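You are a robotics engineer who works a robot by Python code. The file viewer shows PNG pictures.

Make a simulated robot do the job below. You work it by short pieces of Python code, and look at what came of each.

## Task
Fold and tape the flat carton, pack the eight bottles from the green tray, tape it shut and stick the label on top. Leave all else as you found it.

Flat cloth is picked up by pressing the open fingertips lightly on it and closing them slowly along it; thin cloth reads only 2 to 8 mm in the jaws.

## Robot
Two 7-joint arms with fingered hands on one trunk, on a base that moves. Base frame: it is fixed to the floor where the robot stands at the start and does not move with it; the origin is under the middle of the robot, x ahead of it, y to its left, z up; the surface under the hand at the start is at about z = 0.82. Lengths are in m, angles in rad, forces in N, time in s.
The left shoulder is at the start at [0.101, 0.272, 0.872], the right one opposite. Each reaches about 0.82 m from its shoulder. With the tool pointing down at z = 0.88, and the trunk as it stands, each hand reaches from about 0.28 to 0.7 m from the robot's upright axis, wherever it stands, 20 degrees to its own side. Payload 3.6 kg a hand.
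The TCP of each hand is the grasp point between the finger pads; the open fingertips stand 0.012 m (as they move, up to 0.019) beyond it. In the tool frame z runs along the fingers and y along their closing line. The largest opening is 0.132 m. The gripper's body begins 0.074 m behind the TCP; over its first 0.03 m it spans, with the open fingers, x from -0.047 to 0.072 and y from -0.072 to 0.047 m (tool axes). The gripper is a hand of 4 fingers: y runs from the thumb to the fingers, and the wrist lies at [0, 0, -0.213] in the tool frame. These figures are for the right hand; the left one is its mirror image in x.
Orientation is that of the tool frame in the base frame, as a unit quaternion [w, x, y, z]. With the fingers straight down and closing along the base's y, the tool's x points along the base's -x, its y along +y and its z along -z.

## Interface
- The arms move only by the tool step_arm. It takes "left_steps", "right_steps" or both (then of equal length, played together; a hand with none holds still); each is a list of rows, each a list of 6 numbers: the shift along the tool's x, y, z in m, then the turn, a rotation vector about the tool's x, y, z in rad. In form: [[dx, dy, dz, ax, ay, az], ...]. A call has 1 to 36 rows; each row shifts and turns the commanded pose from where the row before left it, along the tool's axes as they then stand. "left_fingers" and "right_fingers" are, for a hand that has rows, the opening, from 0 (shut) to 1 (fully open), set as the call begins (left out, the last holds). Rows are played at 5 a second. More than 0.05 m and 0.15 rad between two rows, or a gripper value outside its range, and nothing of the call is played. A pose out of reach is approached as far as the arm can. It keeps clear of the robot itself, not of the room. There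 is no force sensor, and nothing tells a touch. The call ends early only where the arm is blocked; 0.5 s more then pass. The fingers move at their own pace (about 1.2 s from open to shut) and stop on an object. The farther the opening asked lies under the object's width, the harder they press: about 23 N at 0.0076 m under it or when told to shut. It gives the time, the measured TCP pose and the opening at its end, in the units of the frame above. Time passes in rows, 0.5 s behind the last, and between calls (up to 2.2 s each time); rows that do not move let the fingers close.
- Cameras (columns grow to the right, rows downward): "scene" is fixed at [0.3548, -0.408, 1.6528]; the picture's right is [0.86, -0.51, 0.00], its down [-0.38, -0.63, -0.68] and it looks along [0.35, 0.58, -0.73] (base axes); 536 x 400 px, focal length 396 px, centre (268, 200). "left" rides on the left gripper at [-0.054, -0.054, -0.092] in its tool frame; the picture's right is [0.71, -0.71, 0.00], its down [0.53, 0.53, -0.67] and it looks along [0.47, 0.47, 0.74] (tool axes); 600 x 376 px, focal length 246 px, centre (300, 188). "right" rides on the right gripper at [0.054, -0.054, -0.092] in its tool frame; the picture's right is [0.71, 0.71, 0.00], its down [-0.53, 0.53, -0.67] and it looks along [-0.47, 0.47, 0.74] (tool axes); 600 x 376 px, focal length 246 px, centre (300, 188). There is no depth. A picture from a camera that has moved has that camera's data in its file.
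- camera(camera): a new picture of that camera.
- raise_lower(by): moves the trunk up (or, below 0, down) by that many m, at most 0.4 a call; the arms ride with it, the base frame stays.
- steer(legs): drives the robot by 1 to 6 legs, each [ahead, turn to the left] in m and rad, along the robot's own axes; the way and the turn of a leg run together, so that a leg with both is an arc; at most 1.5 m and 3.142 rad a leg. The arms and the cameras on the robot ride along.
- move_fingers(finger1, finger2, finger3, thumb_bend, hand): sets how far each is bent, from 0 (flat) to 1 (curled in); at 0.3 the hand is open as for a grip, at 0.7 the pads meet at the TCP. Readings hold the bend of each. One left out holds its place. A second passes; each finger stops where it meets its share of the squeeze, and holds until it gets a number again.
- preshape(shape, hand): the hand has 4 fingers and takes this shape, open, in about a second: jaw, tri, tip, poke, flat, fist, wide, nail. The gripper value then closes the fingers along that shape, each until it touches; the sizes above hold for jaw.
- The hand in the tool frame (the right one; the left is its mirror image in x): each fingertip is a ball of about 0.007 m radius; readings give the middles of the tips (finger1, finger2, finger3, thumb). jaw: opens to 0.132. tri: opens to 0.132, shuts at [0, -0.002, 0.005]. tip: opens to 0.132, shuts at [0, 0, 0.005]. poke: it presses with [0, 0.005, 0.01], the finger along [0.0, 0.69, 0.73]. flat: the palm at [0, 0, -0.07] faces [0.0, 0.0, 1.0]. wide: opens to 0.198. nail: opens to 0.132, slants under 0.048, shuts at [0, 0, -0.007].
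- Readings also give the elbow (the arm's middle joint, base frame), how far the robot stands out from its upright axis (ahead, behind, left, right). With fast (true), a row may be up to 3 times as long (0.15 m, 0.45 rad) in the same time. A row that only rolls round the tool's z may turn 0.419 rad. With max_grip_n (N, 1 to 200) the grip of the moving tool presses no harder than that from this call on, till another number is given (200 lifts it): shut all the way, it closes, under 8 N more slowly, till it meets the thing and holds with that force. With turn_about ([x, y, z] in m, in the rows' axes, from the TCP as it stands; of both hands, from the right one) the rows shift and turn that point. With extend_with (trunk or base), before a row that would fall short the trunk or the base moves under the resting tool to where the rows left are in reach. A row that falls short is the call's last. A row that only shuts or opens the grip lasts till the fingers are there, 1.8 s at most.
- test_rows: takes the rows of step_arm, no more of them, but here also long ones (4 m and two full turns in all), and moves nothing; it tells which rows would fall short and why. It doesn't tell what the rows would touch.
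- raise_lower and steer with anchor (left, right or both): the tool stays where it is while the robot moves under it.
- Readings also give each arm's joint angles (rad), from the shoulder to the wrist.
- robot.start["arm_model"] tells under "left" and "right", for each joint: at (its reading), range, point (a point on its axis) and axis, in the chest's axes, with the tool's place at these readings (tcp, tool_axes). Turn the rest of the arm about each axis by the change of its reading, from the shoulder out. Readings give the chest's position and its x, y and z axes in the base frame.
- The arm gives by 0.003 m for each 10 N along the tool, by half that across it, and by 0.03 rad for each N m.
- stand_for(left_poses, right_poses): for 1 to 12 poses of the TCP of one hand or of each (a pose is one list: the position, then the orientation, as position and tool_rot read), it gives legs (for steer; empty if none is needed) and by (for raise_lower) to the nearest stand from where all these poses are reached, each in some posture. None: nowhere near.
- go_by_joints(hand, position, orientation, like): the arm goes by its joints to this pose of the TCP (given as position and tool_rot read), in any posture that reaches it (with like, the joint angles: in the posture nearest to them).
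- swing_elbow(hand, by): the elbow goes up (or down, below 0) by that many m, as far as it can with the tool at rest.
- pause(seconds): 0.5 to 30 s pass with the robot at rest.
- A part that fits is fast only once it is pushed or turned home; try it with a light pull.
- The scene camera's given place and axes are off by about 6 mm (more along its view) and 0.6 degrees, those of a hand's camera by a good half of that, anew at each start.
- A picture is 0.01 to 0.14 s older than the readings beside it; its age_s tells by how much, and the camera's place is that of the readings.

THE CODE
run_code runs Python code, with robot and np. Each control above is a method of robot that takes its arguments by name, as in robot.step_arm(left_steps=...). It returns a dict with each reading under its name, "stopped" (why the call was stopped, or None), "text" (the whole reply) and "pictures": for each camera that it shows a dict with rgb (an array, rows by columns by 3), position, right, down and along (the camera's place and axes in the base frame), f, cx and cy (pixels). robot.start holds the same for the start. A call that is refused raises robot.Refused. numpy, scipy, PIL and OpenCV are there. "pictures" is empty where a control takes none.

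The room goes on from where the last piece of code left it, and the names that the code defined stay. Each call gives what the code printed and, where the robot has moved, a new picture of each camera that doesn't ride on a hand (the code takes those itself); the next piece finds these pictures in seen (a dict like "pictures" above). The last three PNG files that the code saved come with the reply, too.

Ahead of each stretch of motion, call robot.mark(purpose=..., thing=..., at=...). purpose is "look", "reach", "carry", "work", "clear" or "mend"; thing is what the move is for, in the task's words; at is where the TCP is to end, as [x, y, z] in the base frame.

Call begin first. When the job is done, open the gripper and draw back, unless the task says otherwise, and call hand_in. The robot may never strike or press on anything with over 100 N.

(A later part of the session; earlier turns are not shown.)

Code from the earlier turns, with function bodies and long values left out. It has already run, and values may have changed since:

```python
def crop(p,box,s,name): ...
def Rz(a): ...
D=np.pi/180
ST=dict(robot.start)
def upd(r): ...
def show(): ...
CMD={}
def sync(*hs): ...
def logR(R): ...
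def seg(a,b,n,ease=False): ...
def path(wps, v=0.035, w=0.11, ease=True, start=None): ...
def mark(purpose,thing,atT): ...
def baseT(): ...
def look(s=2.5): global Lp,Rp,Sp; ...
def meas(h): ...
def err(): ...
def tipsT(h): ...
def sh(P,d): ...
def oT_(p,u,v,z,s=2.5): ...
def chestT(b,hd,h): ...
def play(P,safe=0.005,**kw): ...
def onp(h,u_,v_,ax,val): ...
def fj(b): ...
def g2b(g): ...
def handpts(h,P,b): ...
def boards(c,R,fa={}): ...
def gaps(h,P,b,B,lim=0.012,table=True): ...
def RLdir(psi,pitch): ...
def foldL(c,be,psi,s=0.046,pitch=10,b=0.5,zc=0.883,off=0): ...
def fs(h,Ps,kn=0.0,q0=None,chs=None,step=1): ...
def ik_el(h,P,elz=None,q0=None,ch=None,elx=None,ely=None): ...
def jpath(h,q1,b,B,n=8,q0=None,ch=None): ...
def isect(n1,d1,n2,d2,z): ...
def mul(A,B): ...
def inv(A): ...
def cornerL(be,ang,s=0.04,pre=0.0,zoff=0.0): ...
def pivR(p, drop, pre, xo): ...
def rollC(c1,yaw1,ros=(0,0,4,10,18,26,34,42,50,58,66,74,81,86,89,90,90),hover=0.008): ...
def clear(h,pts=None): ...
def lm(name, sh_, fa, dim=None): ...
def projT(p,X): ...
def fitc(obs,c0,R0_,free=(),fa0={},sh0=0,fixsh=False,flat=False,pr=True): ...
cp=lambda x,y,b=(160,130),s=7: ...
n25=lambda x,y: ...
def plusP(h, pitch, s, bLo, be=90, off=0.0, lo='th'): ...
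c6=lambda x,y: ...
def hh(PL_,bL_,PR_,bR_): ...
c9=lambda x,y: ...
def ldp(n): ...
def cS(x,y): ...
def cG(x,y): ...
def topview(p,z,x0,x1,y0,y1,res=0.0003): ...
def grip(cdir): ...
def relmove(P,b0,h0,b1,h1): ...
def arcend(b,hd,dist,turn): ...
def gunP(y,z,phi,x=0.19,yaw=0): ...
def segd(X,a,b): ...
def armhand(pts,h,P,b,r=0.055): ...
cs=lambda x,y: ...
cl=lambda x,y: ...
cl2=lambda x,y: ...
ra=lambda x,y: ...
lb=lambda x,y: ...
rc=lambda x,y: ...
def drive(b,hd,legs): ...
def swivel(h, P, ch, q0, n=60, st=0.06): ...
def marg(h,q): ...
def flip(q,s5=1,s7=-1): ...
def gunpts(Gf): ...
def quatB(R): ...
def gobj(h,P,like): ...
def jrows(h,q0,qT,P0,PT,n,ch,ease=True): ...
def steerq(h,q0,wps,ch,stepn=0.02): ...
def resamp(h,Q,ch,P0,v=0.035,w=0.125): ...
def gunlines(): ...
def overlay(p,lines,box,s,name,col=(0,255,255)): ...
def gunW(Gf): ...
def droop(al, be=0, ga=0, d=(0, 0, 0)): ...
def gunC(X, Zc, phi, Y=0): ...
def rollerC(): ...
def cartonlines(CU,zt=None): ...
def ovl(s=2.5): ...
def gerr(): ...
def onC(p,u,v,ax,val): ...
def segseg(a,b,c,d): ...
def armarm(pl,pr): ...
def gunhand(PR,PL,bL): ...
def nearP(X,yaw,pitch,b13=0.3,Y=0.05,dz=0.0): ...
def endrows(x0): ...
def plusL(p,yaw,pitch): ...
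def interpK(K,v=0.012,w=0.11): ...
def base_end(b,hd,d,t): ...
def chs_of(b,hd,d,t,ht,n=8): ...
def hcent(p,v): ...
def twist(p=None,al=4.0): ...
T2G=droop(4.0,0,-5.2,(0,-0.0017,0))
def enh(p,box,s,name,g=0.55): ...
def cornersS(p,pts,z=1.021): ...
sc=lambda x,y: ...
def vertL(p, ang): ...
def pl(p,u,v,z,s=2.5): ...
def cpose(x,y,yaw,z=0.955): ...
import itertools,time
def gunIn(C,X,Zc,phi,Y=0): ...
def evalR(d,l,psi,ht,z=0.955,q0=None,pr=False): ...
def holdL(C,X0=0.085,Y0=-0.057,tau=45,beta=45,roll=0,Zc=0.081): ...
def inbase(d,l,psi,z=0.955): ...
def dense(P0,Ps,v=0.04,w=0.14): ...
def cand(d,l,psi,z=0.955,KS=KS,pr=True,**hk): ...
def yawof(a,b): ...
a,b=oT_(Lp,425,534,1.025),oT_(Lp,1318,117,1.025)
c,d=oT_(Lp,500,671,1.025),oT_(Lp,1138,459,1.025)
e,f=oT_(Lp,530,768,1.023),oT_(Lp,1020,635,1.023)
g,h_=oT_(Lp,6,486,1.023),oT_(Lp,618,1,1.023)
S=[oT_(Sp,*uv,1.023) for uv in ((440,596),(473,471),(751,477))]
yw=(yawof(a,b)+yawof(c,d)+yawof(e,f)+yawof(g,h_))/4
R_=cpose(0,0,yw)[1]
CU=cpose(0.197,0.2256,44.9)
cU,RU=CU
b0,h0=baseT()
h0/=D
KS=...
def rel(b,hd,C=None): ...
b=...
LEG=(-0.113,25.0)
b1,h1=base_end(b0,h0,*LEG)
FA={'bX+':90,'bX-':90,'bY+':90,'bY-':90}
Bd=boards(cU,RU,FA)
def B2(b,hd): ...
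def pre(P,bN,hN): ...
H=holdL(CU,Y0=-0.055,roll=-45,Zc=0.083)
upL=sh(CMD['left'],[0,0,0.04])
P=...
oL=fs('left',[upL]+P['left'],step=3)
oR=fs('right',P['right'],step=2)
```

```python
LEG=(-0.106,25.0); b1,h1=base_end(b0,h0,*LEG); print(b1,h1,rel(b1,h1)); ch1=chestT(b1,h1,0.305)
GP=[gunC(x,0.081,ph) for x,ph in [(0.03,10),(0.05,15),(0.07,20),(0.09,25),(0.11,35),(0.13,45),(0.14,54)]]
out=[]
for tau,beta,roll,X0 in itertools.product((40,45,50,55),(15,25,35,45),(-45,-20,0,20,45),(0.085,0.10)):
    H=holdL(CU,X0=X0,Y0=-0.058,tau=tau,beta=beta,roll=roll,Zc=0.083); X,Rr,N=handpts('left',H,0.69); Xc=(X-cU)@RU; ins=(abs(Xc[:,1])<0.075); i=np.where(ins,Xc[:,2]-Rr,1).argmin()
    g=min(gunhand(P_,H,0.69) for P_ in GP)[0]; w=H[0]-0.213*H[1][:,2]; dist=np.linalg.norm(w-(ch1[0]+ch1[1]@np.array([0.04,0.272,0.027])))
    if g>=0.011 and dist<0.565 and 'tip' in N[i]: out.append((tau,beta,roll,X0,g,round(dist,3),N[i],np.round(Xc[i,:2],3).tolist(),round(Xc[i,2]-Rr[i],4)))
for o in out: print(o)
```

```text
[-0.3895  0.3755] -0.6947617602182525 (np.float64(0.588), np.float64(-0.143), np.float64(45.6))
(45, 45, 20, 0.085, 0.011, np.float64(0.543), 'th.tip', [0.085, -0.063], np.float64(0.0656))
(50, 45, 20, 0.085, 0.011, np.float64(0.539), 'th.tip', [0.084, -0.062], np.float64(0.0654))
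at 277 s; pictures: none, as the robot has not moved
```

```python
HK=dict(X0=0.08,Y0=-0.057,tau=45,beta=45,roll=20)
H=holdL(CU,Zc=0.083,**HK)
mark('clear','carton',CMD['left'][0]+[0,0,0.05])
play({'left':seg(CMD['left'],sh(CMD['left'],[0,0,0.05]),3,True)})
P=path({'left':[pre(sh(H,[0,0,0.04]),b1,h1)],'right':[pre(gunC(-0.16,0.098,-4),b1,h1)]},w=0.115)
print([gaps('left',P['left'][i],min(0.69,0.07*i),Bd) for i in range(0,len(P['left']),2)])
mark('reach','carton',sh(H,[0,0,0.04])[0])
play(P,left_fingers=0.0); err()
r=upd(robot.steer(legs=[[LEG[0],LEG[1]*D]])); sync(); show(); print(rel(baseT()[0],baseT()[1]/D),rollerC()); look(); ovl()
```

```text
left elbow z 1.310..1.324 end [0.14 0.51 1.32] q [ 2.04  0.66 -1.77  1.4  -1.    1.35  0.95] min|q6| 1.28 margin 0.66 (j6) err 0.000 {}
[{}, {}, {}, {}, {}, {}, {}]
  left elbow z 1.251..1.319 end [0.16 0.48 1.25] q [ 1.81  0.54 -1.63  1.03 -0.53  0.94  1.78] min|q6| 0.94 margin 0.65 (j6) err 0.000 {}
  right elbow z 1.251..1.298 end [-0.21 -0.17  1.25] q [ 1.69  1.02 -1.6   0.8   0.17  0.7  -2.05] min|q6| 0.03 margin 0.58 (j4) err 0.000 {}
left pos [0.2102 0.0793 1.0776] err mm [-1.2  0.  -0.4] rot err [ 0.006 -0.003 -0.002] w 0.0579 bend [0.55, 0.55, 0.52, 0.51] q [ 1.83  0.53 -1.66  1.03 -0.5   0.93  1.77] elb z 1.2601
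right pos [ 0.2527 -0.2159  1.2553] err mm [-0.3 -0.5 -2. ] rot err [ 0.     0.001 -0.003] w 0.0293 bend [0.63, 0.61, 0.63, 0.61] q [ 1.71  1.04 -1.65  0.83  0.22  0.7  -2.08] elb z 1.2582
left T [0.1803 0.3151 1.078 ] z [-0.0142 -0.7039 -0.7102] x [ 0.935  -0.2612  0.2401] q [ 1.83  0.54 -1.66  1.04 -0.5   0.93  1.77] w 0.0001 elbow [-0.032   0.6607  1.2595]
right T [0.3387 0.0621 1.2563] z [ 0.71    0.7007 -0.0699] x [ 0.6007 -0.5509  0.5793] q [ 1.71  1.03 -1.64  0.82  0.22  0.71 -2.07] w 0.0297 elbow [-0.1055 -0.0824  1.2527]
stopped None t 283.8 base [-0.3899  0.372   0.    ] -1.4586470261844298 chest [-0.3808  0.3709  1.1538] [ 0.984  0.175 -0.028] [0.764, 0.26, 0.373, 0.52] [-0.431, 0.244]
(np.float64(0.59), np.float64(-0.131), np.float64(46.4)) (array([-0.1638,  0.0105,  0.0971]), -4.2, array([-0.009, -1.   , -0.001]))
at 284 s; pictures: scene, a.png, b.png, c.png
```

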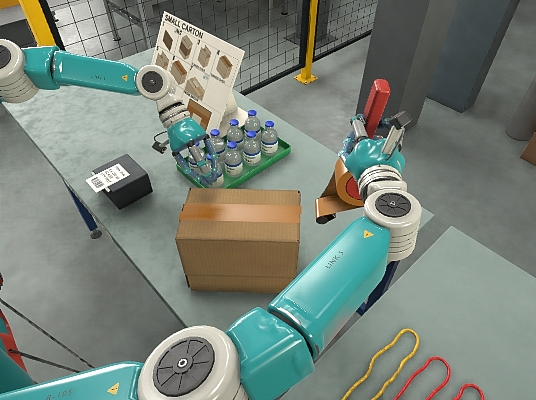

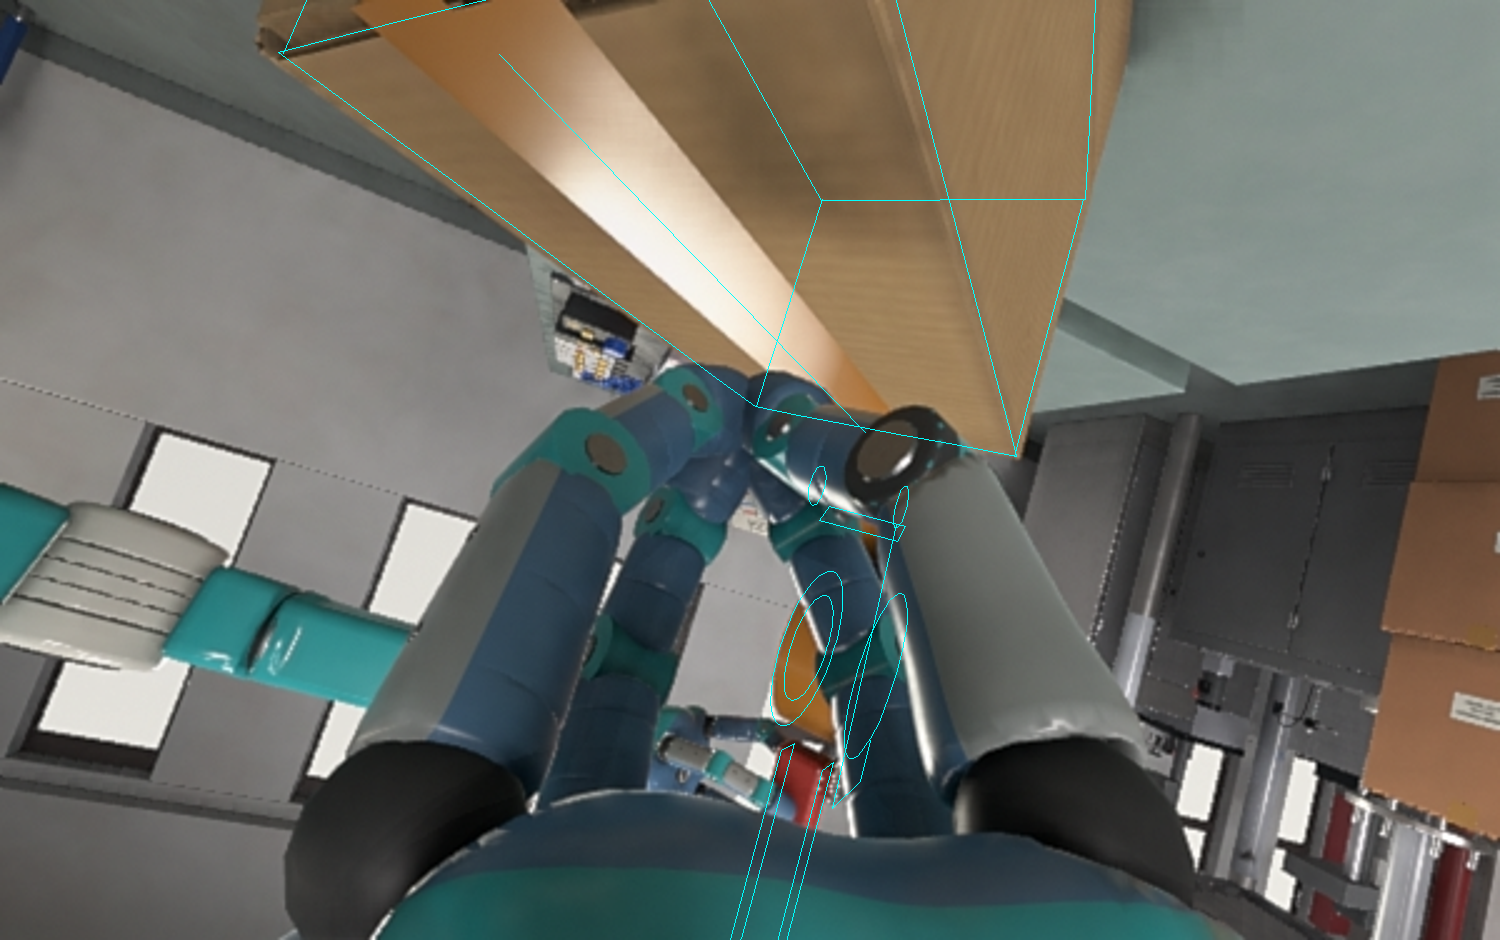

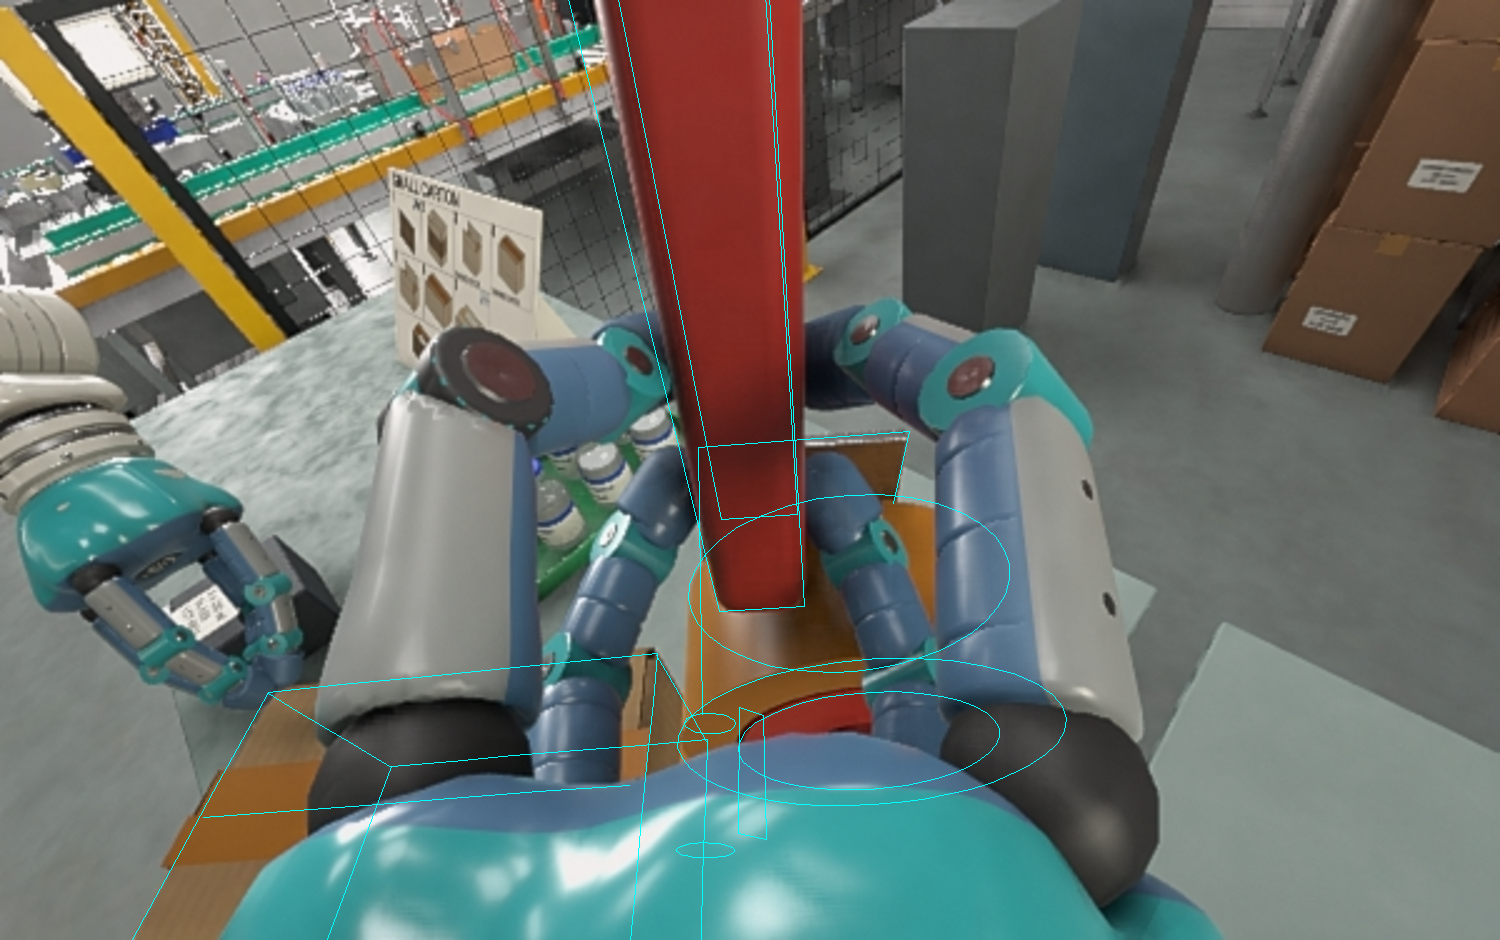

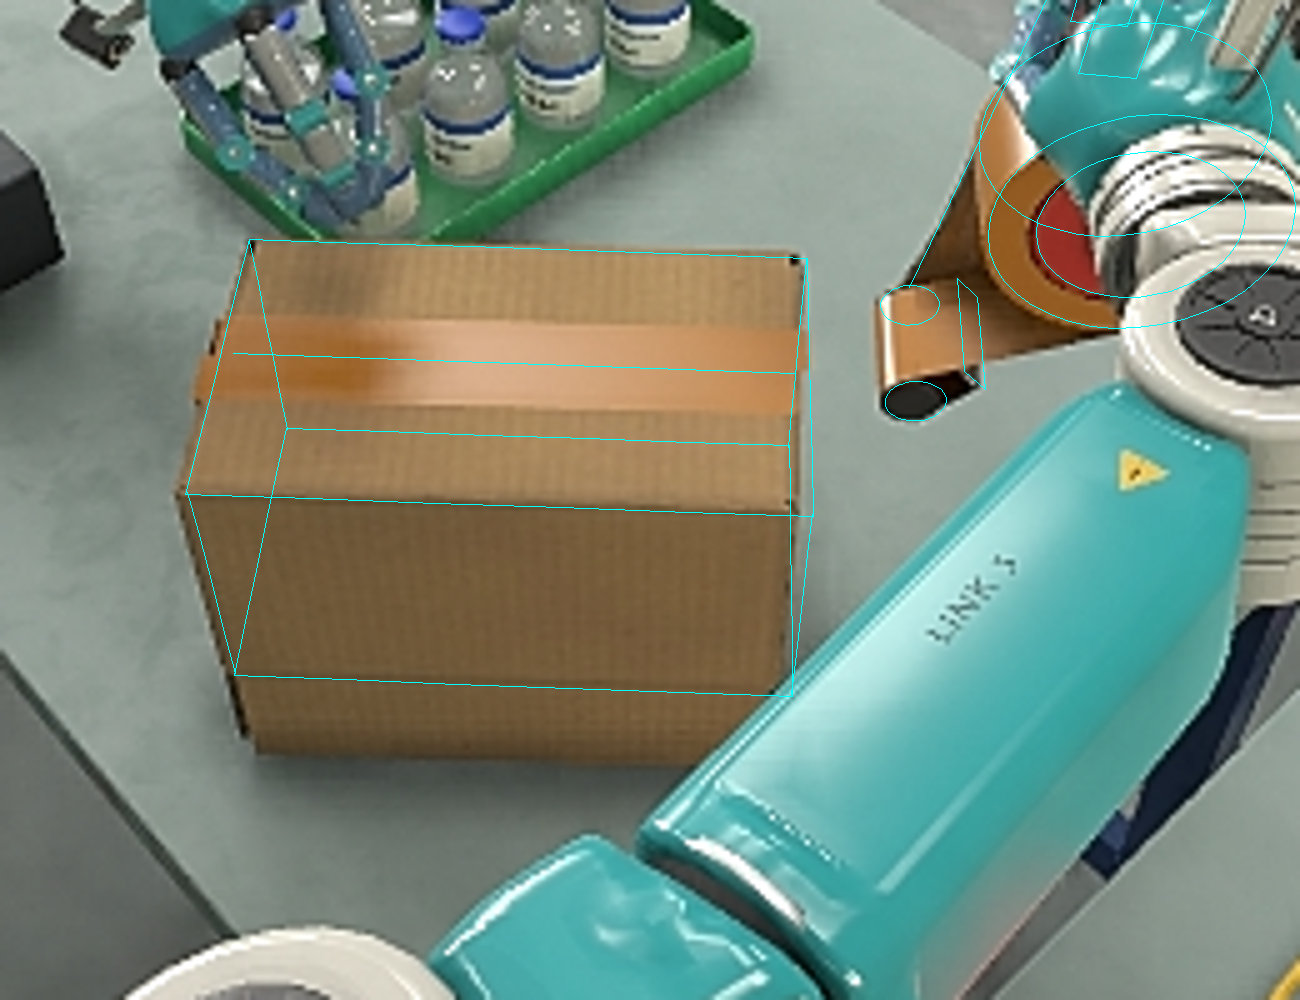

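```python
cU=cU+RU@np.array([0.0025,0,0]); CU=(cU,RU)
H=holdL(CU,Zc=0.0775,**HK)
mark('reach','tape gun',gunC(-0.148,0.010,-5)[0])
P=path({'left':[holdL(CU,Zc=0.09,**HK),H],'right':[gunC(-0.153,0.04,-5),gunC(-0.148,0.010,-5)]},v=[0.02,0.012])
play(P)
def ge():
    m=mul(inv(CU),mul(meas('right'),T2G)); c=mul(inv(CU),mul(CMD['right'],T2G))
    print('roller',np.round(m[0],4),rollerC()[1],'cmd',np.round(c[0],4),'defl mm',np.round((m[0]-c[0])*1000,1),'rot',np.round(logR(m[1]@c[1].T),3),'bend',ST['right_bend'],'q',np.round(ST['right_joint angles'],2))
    M=meas('left'); print('left tips',np.round((tipsT('left')-cU)@RU,4).tolist(),'defl',np.round((M[0]-CMD['left'][0])@RU*1000,1),'rot',np.round(logR(M[1]@CMD['left'][1].T)@RU,3),ST['left_bend'])
ge(); look(); ovl()
```

```text
left elbow z 1.235..1.252 end [-0.03  0.67  1.23] q [ 1.75  0.56 -1.68  1.11 -0.52  0.83  1.74] min|q6| 0.83 margin 0.89 (j3) err 0.000 {}
  right elbow z 1.203..1.245 end [-0.1 -0.1  1.2] q [ 1.49  1.03 -1.48  0.96  0.23  0.6  -2.24] min|q6| 0.60 margin 0.76 (j7) err 0.000 {}
roller [-0.1476  0.0012  0.0085] -4.9 cmd [-0.148 -0.     0.01 ] defl mm [ 0.4  1.2 -1.5] rot [ 0.003  0.002 -0.003] bend [0.63, 0.61, 0.63, 0.61] q [ 1.5   1.04 -1.5   0.97  0.26  0.59 -2.26]
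left tips [[0.0819, -0.0503, 0.0754], [0.0757, -0.0499, 0.081], [0.0718, -0.056, 0.0781], [0.0781, -0.0565, 0.0749]] defl [-0.3  0.7  3.7] rot [0.004 0.005 0.004] [0.7, 0.71, 0.7, 0.7]
at 286 s; pictures: scene, a.png, b.png, c.png
```

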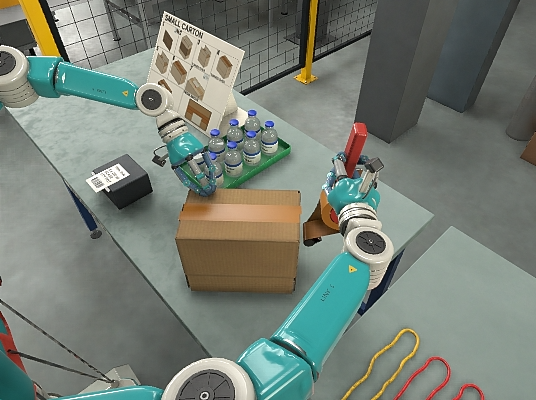

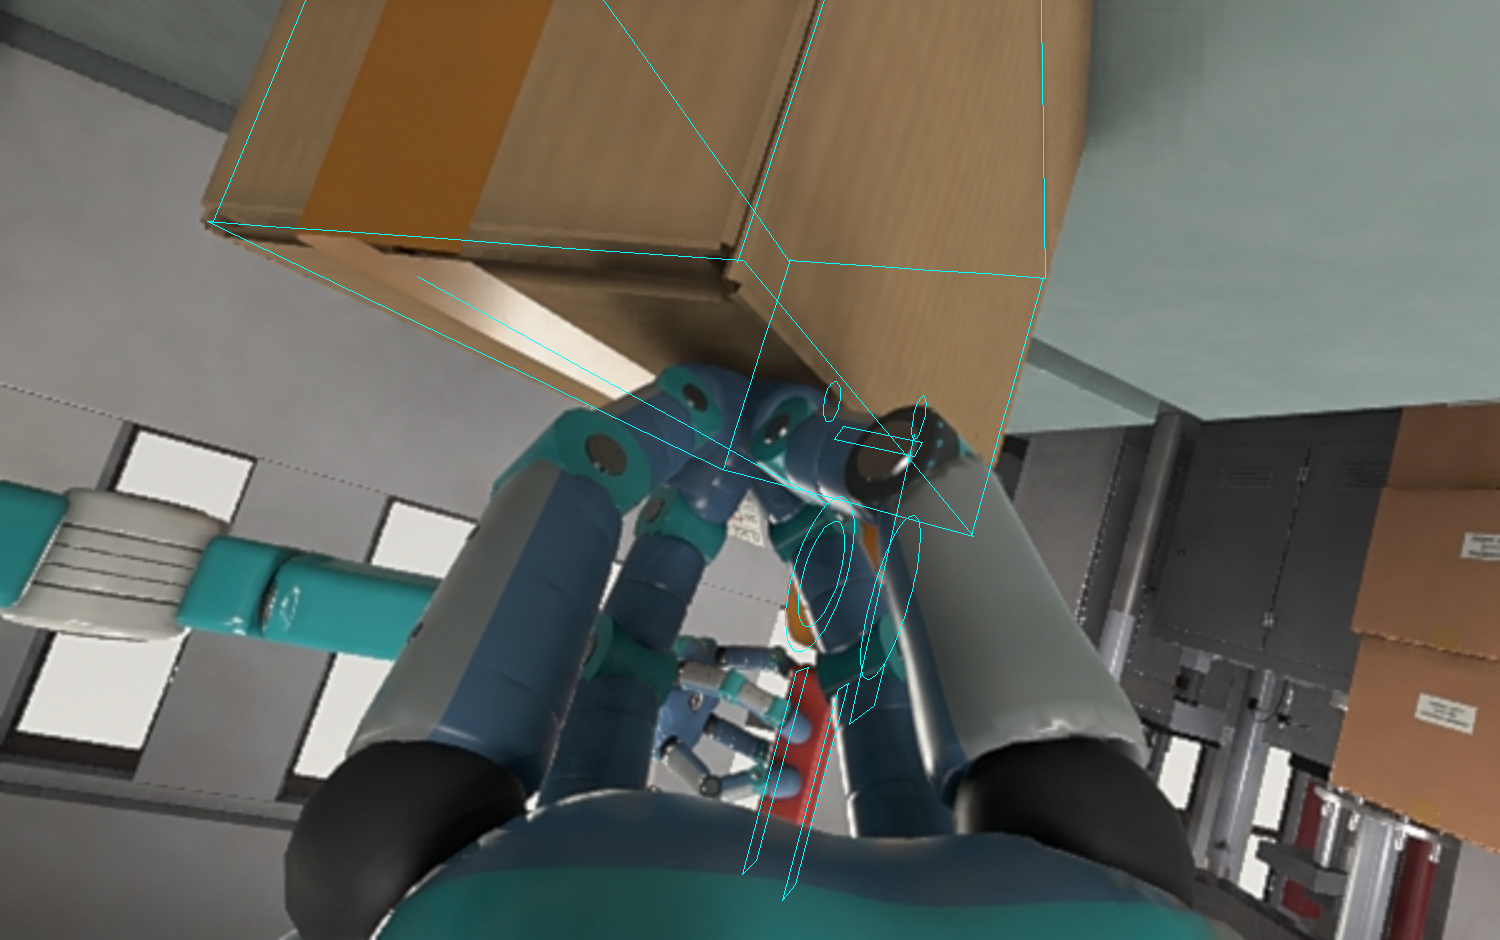

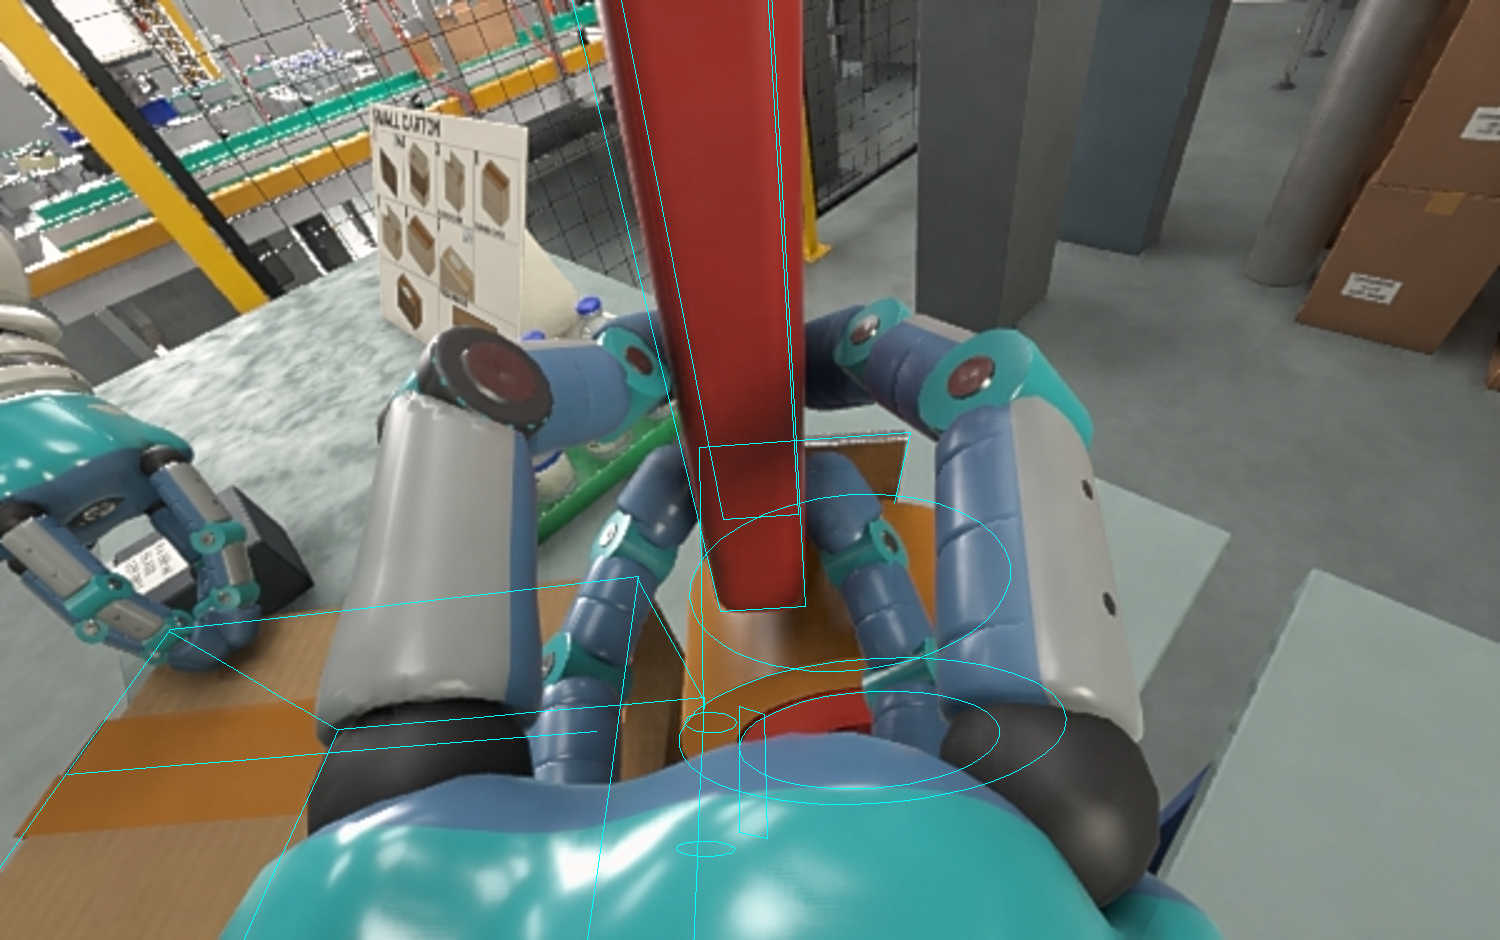

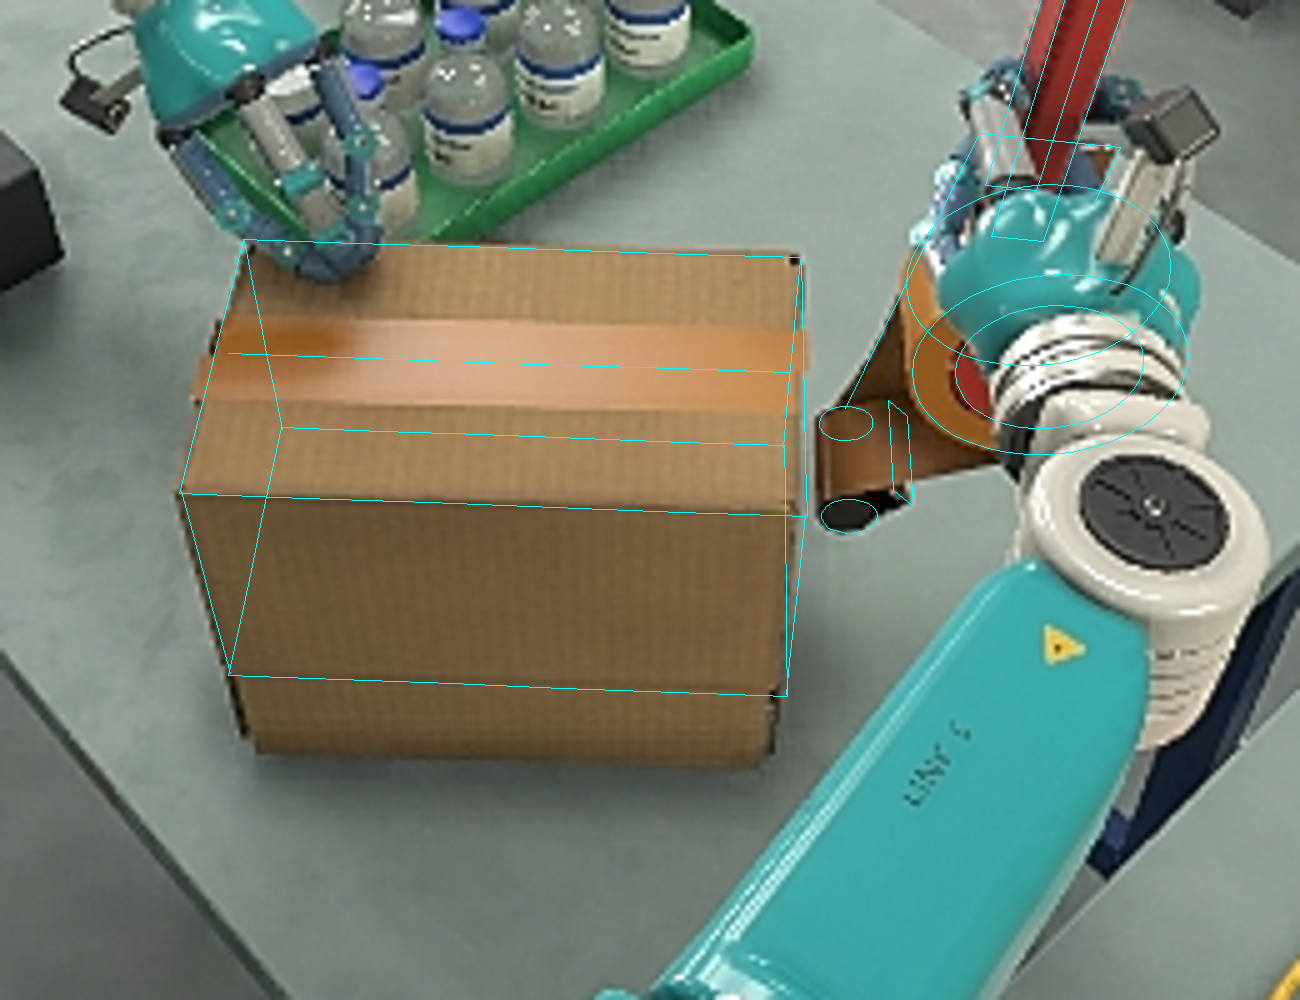

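```python
mark('work','tape',gunC(-0.135,0.05,-5)[0])
K=[(-0.141,0.010,-5),(-0.134,0.010,-5),(-0.127,0.010,-5),(-0.123,0.010,-5),(-0.123,0.012,-5),(-0.123,0.02,-5),(-0.123,0.03,-5),(-0.123,0.04,-5),(-0.123,0.05,-5)]
play({'right':[gunC(*k) for k in K]}); ge(); look(); ovl()
```

```text
right elbow z 1.206..1.227 end [-0.12 -0.11  1.23] q [ 1.56  1.11 -1.46  1.12  0.15  0.49 -2.12] min|q6| 0.48 margin 0.74 (j7) err 0.000 {}
roller [-0.1298  0.001   0.0491] -3.6 cmd [-0.123  0.     0.05 ] defl mm [-6.8  1.  -0.9] rot [ 0.005  0.025 -0.005] bend [0.63, 0.6, 0.64, 0.61] q [ 1.61  1.11 -1.57  1.12  0.27  0.5  -2.22]
left tips [[0.0832, -0.0502, 0.0757], [0.077, -0.0498, 0.0812], [0.0731, -0.056, 0.0783], [0.0794, -0.0564, 0.0752]] defl [1.  0.8 4. ] rot [0.005 0.003 0.003] [0.7, 0.71, 0.7, 0.7]
at 288 s; pictures: scene, a.png, b.png, c.png
```

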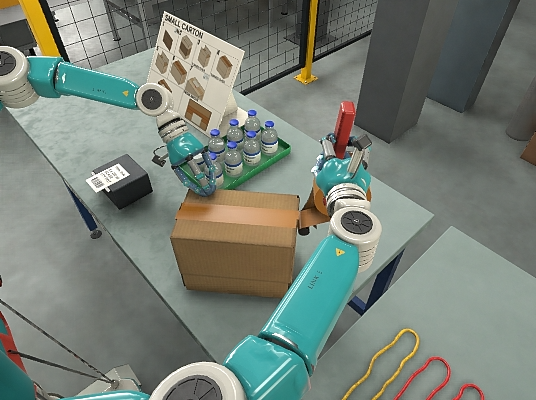

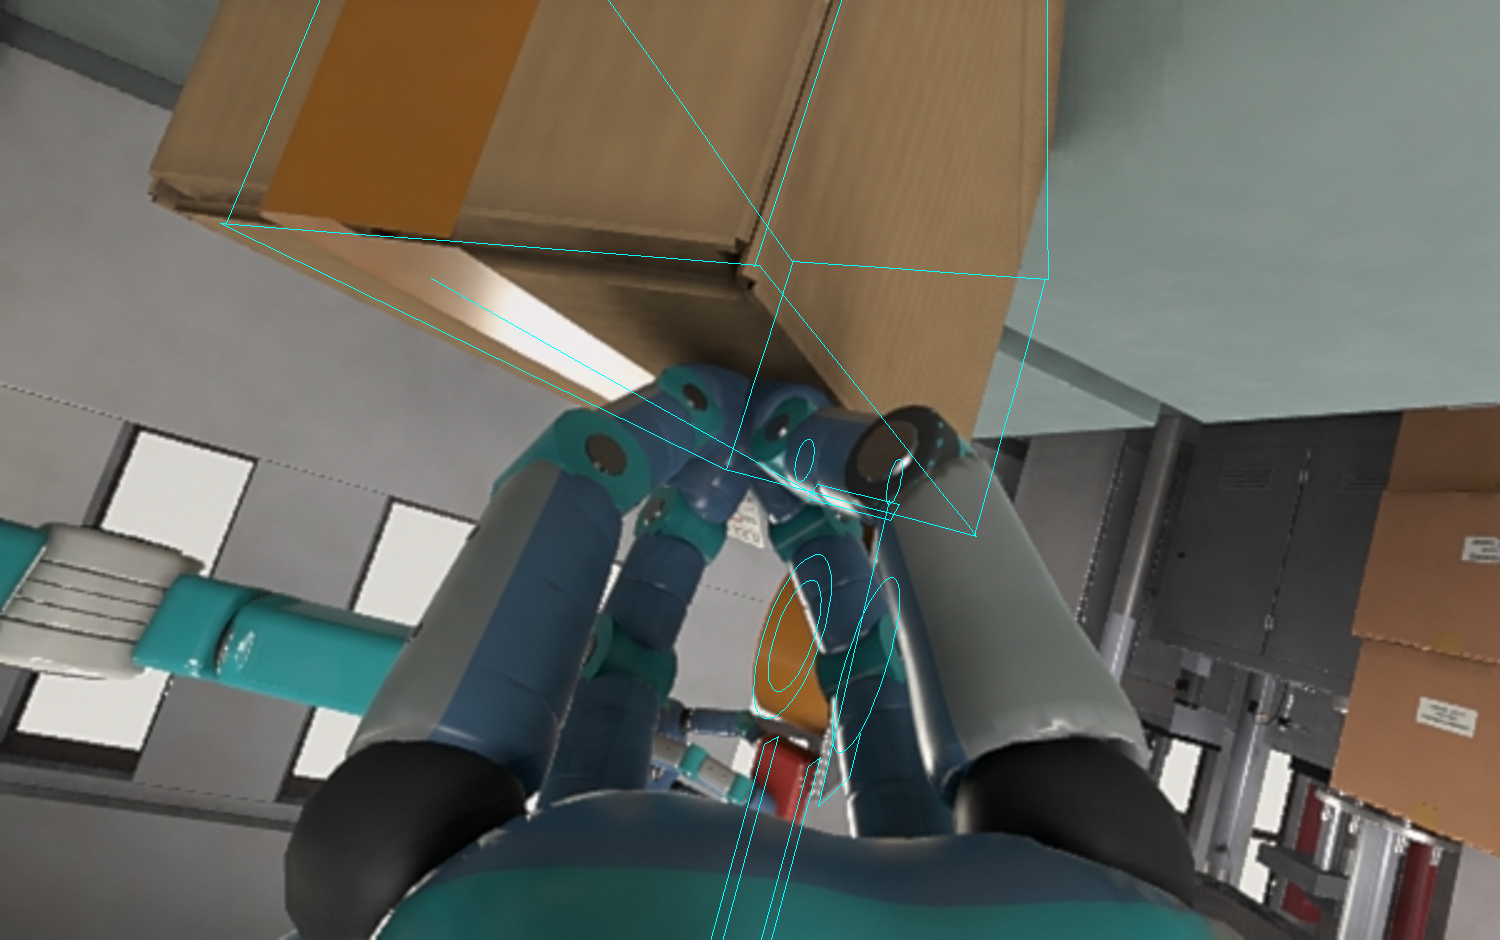

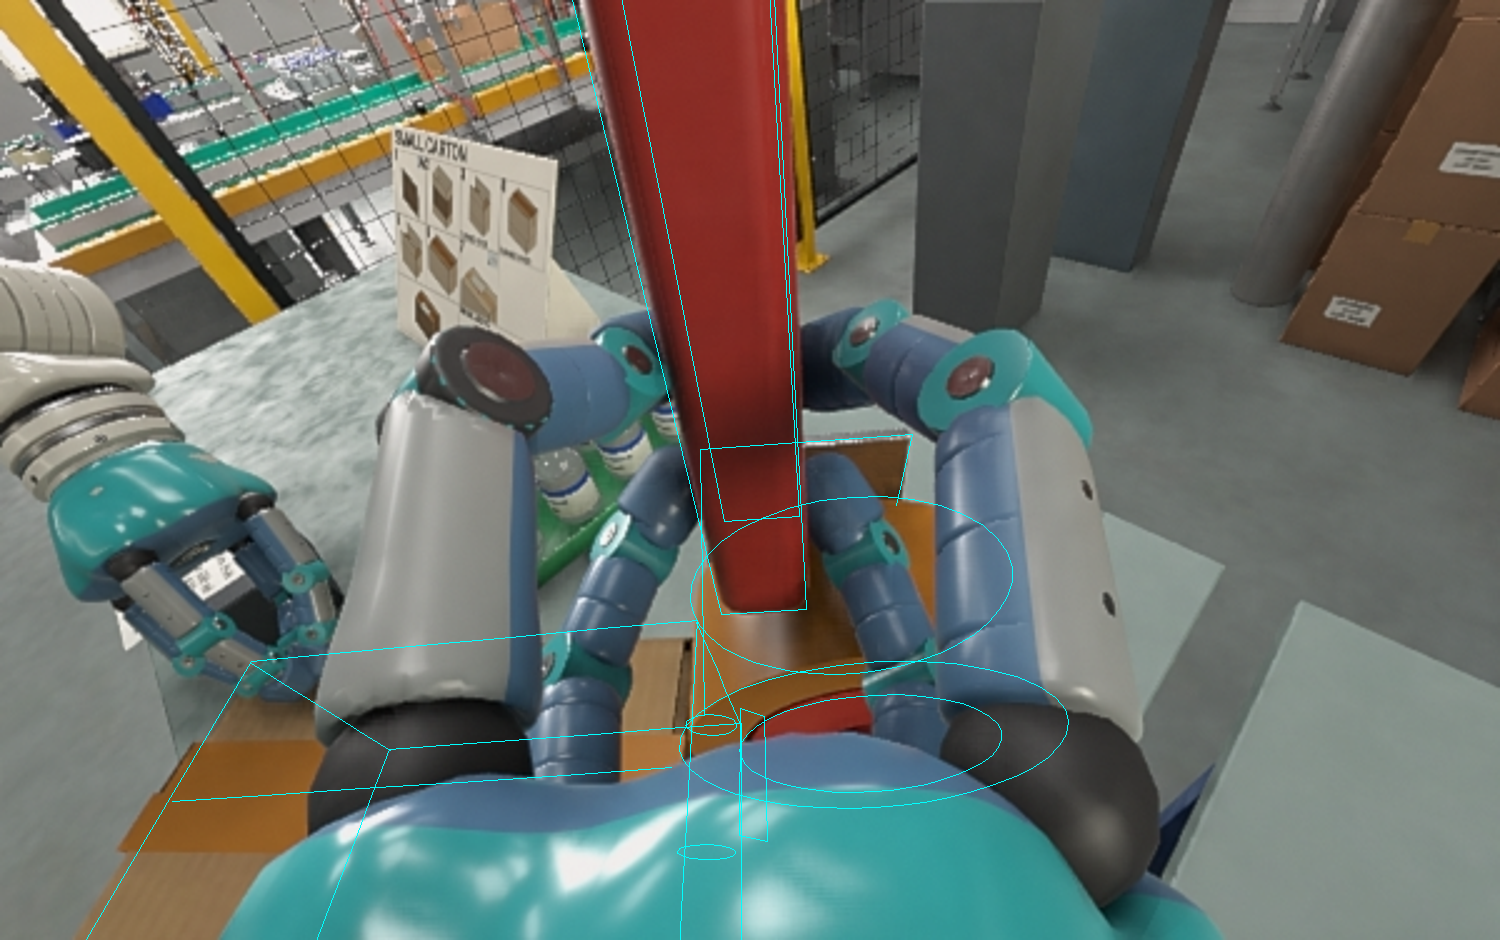

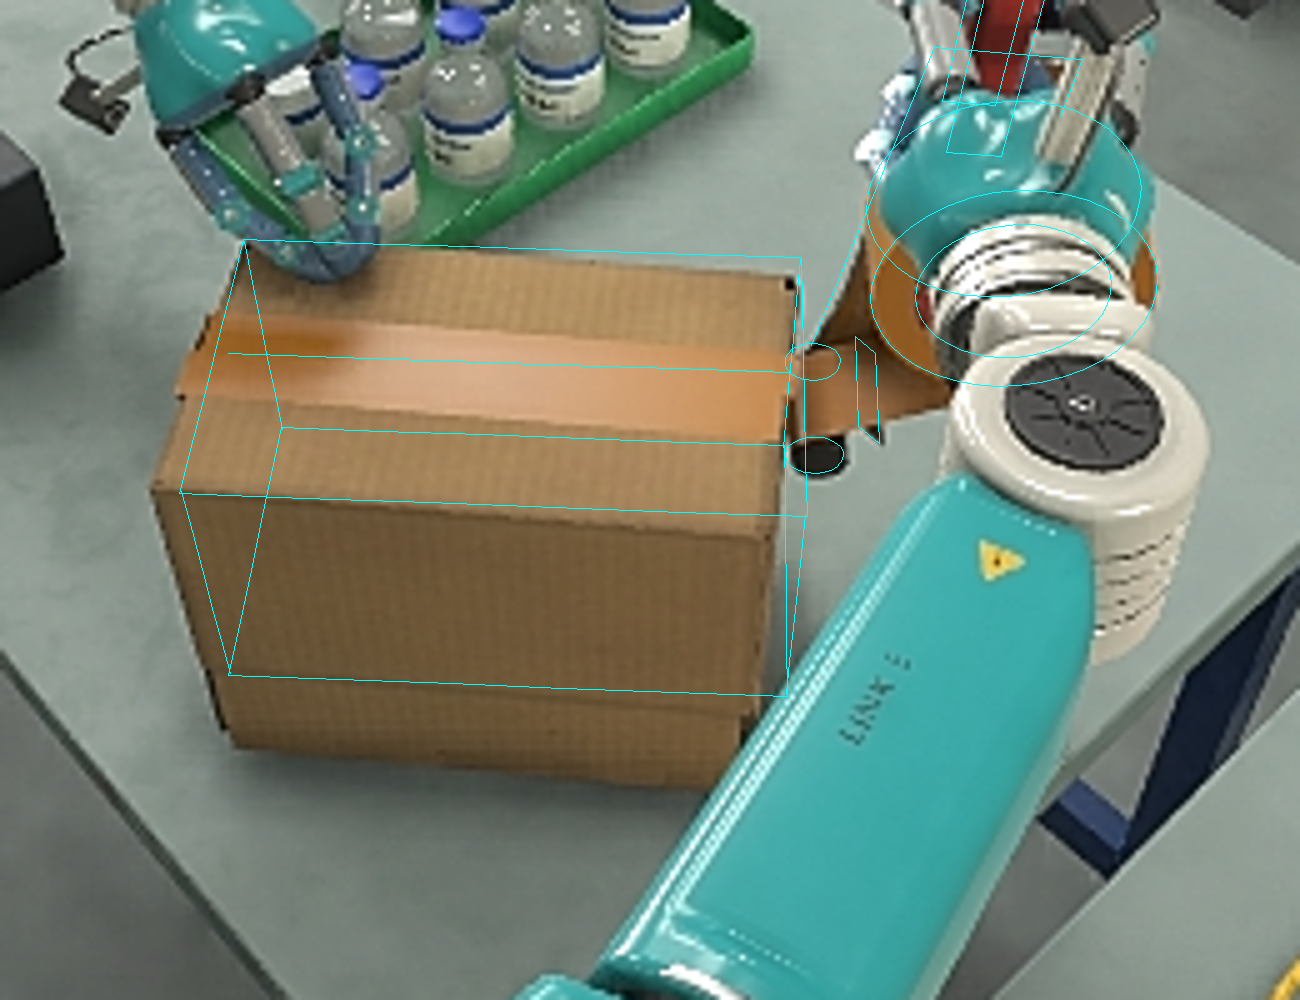

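```python
def sc(u,v,z=1.023): return oT_(Sp,140+u/5,140+v/5,z,1)
old=np.array([sc(*x) for x in ((803,256),(799,513),(177,495))]); new=np.array([sc(*x) for x in ((795,277),(773,535),(153,491))])
def rigid2(A,B):
    a=A[:,:2]-A[:,:2].mean(0); b=B[:,:2]-B[:,:2].mean(0); th=np.arctan2((a[:,0]*b[:,1]-a[:,1]*b[:,0]).sum(),(a*b).sum()); R=Rz(th); return (B.mean(0)-R@A.mean(0),R),th/D
Tm,th=rigid2(old,new); print(th,np.round((new-cU)@RU,4),np.round((old-cU)@RU,4))
CU=mul(Tm,CU); cU,RU=CU; print(cU); ge(); ovl()
crop(Sp,(270,180,340,260),14,'b.png')
```

```text
-3.023594153522085 [[-0.1214 -0.0577  0.068 ]
 [-0.1112  0.0826  0.068 ]
 [ 0.135   0.0721  0.068 ]] [[-0.1251 -0.0707  0.068 ]
 [-0.1214  0.0714  0.068 ]
 [ 0.125   0.0736  0.068 ]]
[0.1867 0.2282 0.955 ]
roller [-0.1359 -0.0117  0.0491] -3.6 cmd [-0.1291 -0.0123  0.05  ] defl mm [-6.8  0.6 -0.9] rot [ 0.003  0.025 -0.005] bend [0.63, 0.6, 0.64, 0.61] q [ 1.61  1.11 -1.57  1.12  0.27  0.5  -2.22]
left tips [[0.0794, -0.0515, 0.0757], [0.0732, -0.0515, 0.0812], [0.0696, -0.0578, 0.0783], [0.076, -0.058, 0.0752]] defl [1.  0.8 4. ] rot [0.005 0.003 0.003] [0.7, 0.71, 0.7, 0.7]
at 288 s; pictures: a.png, c.png, b.png
```

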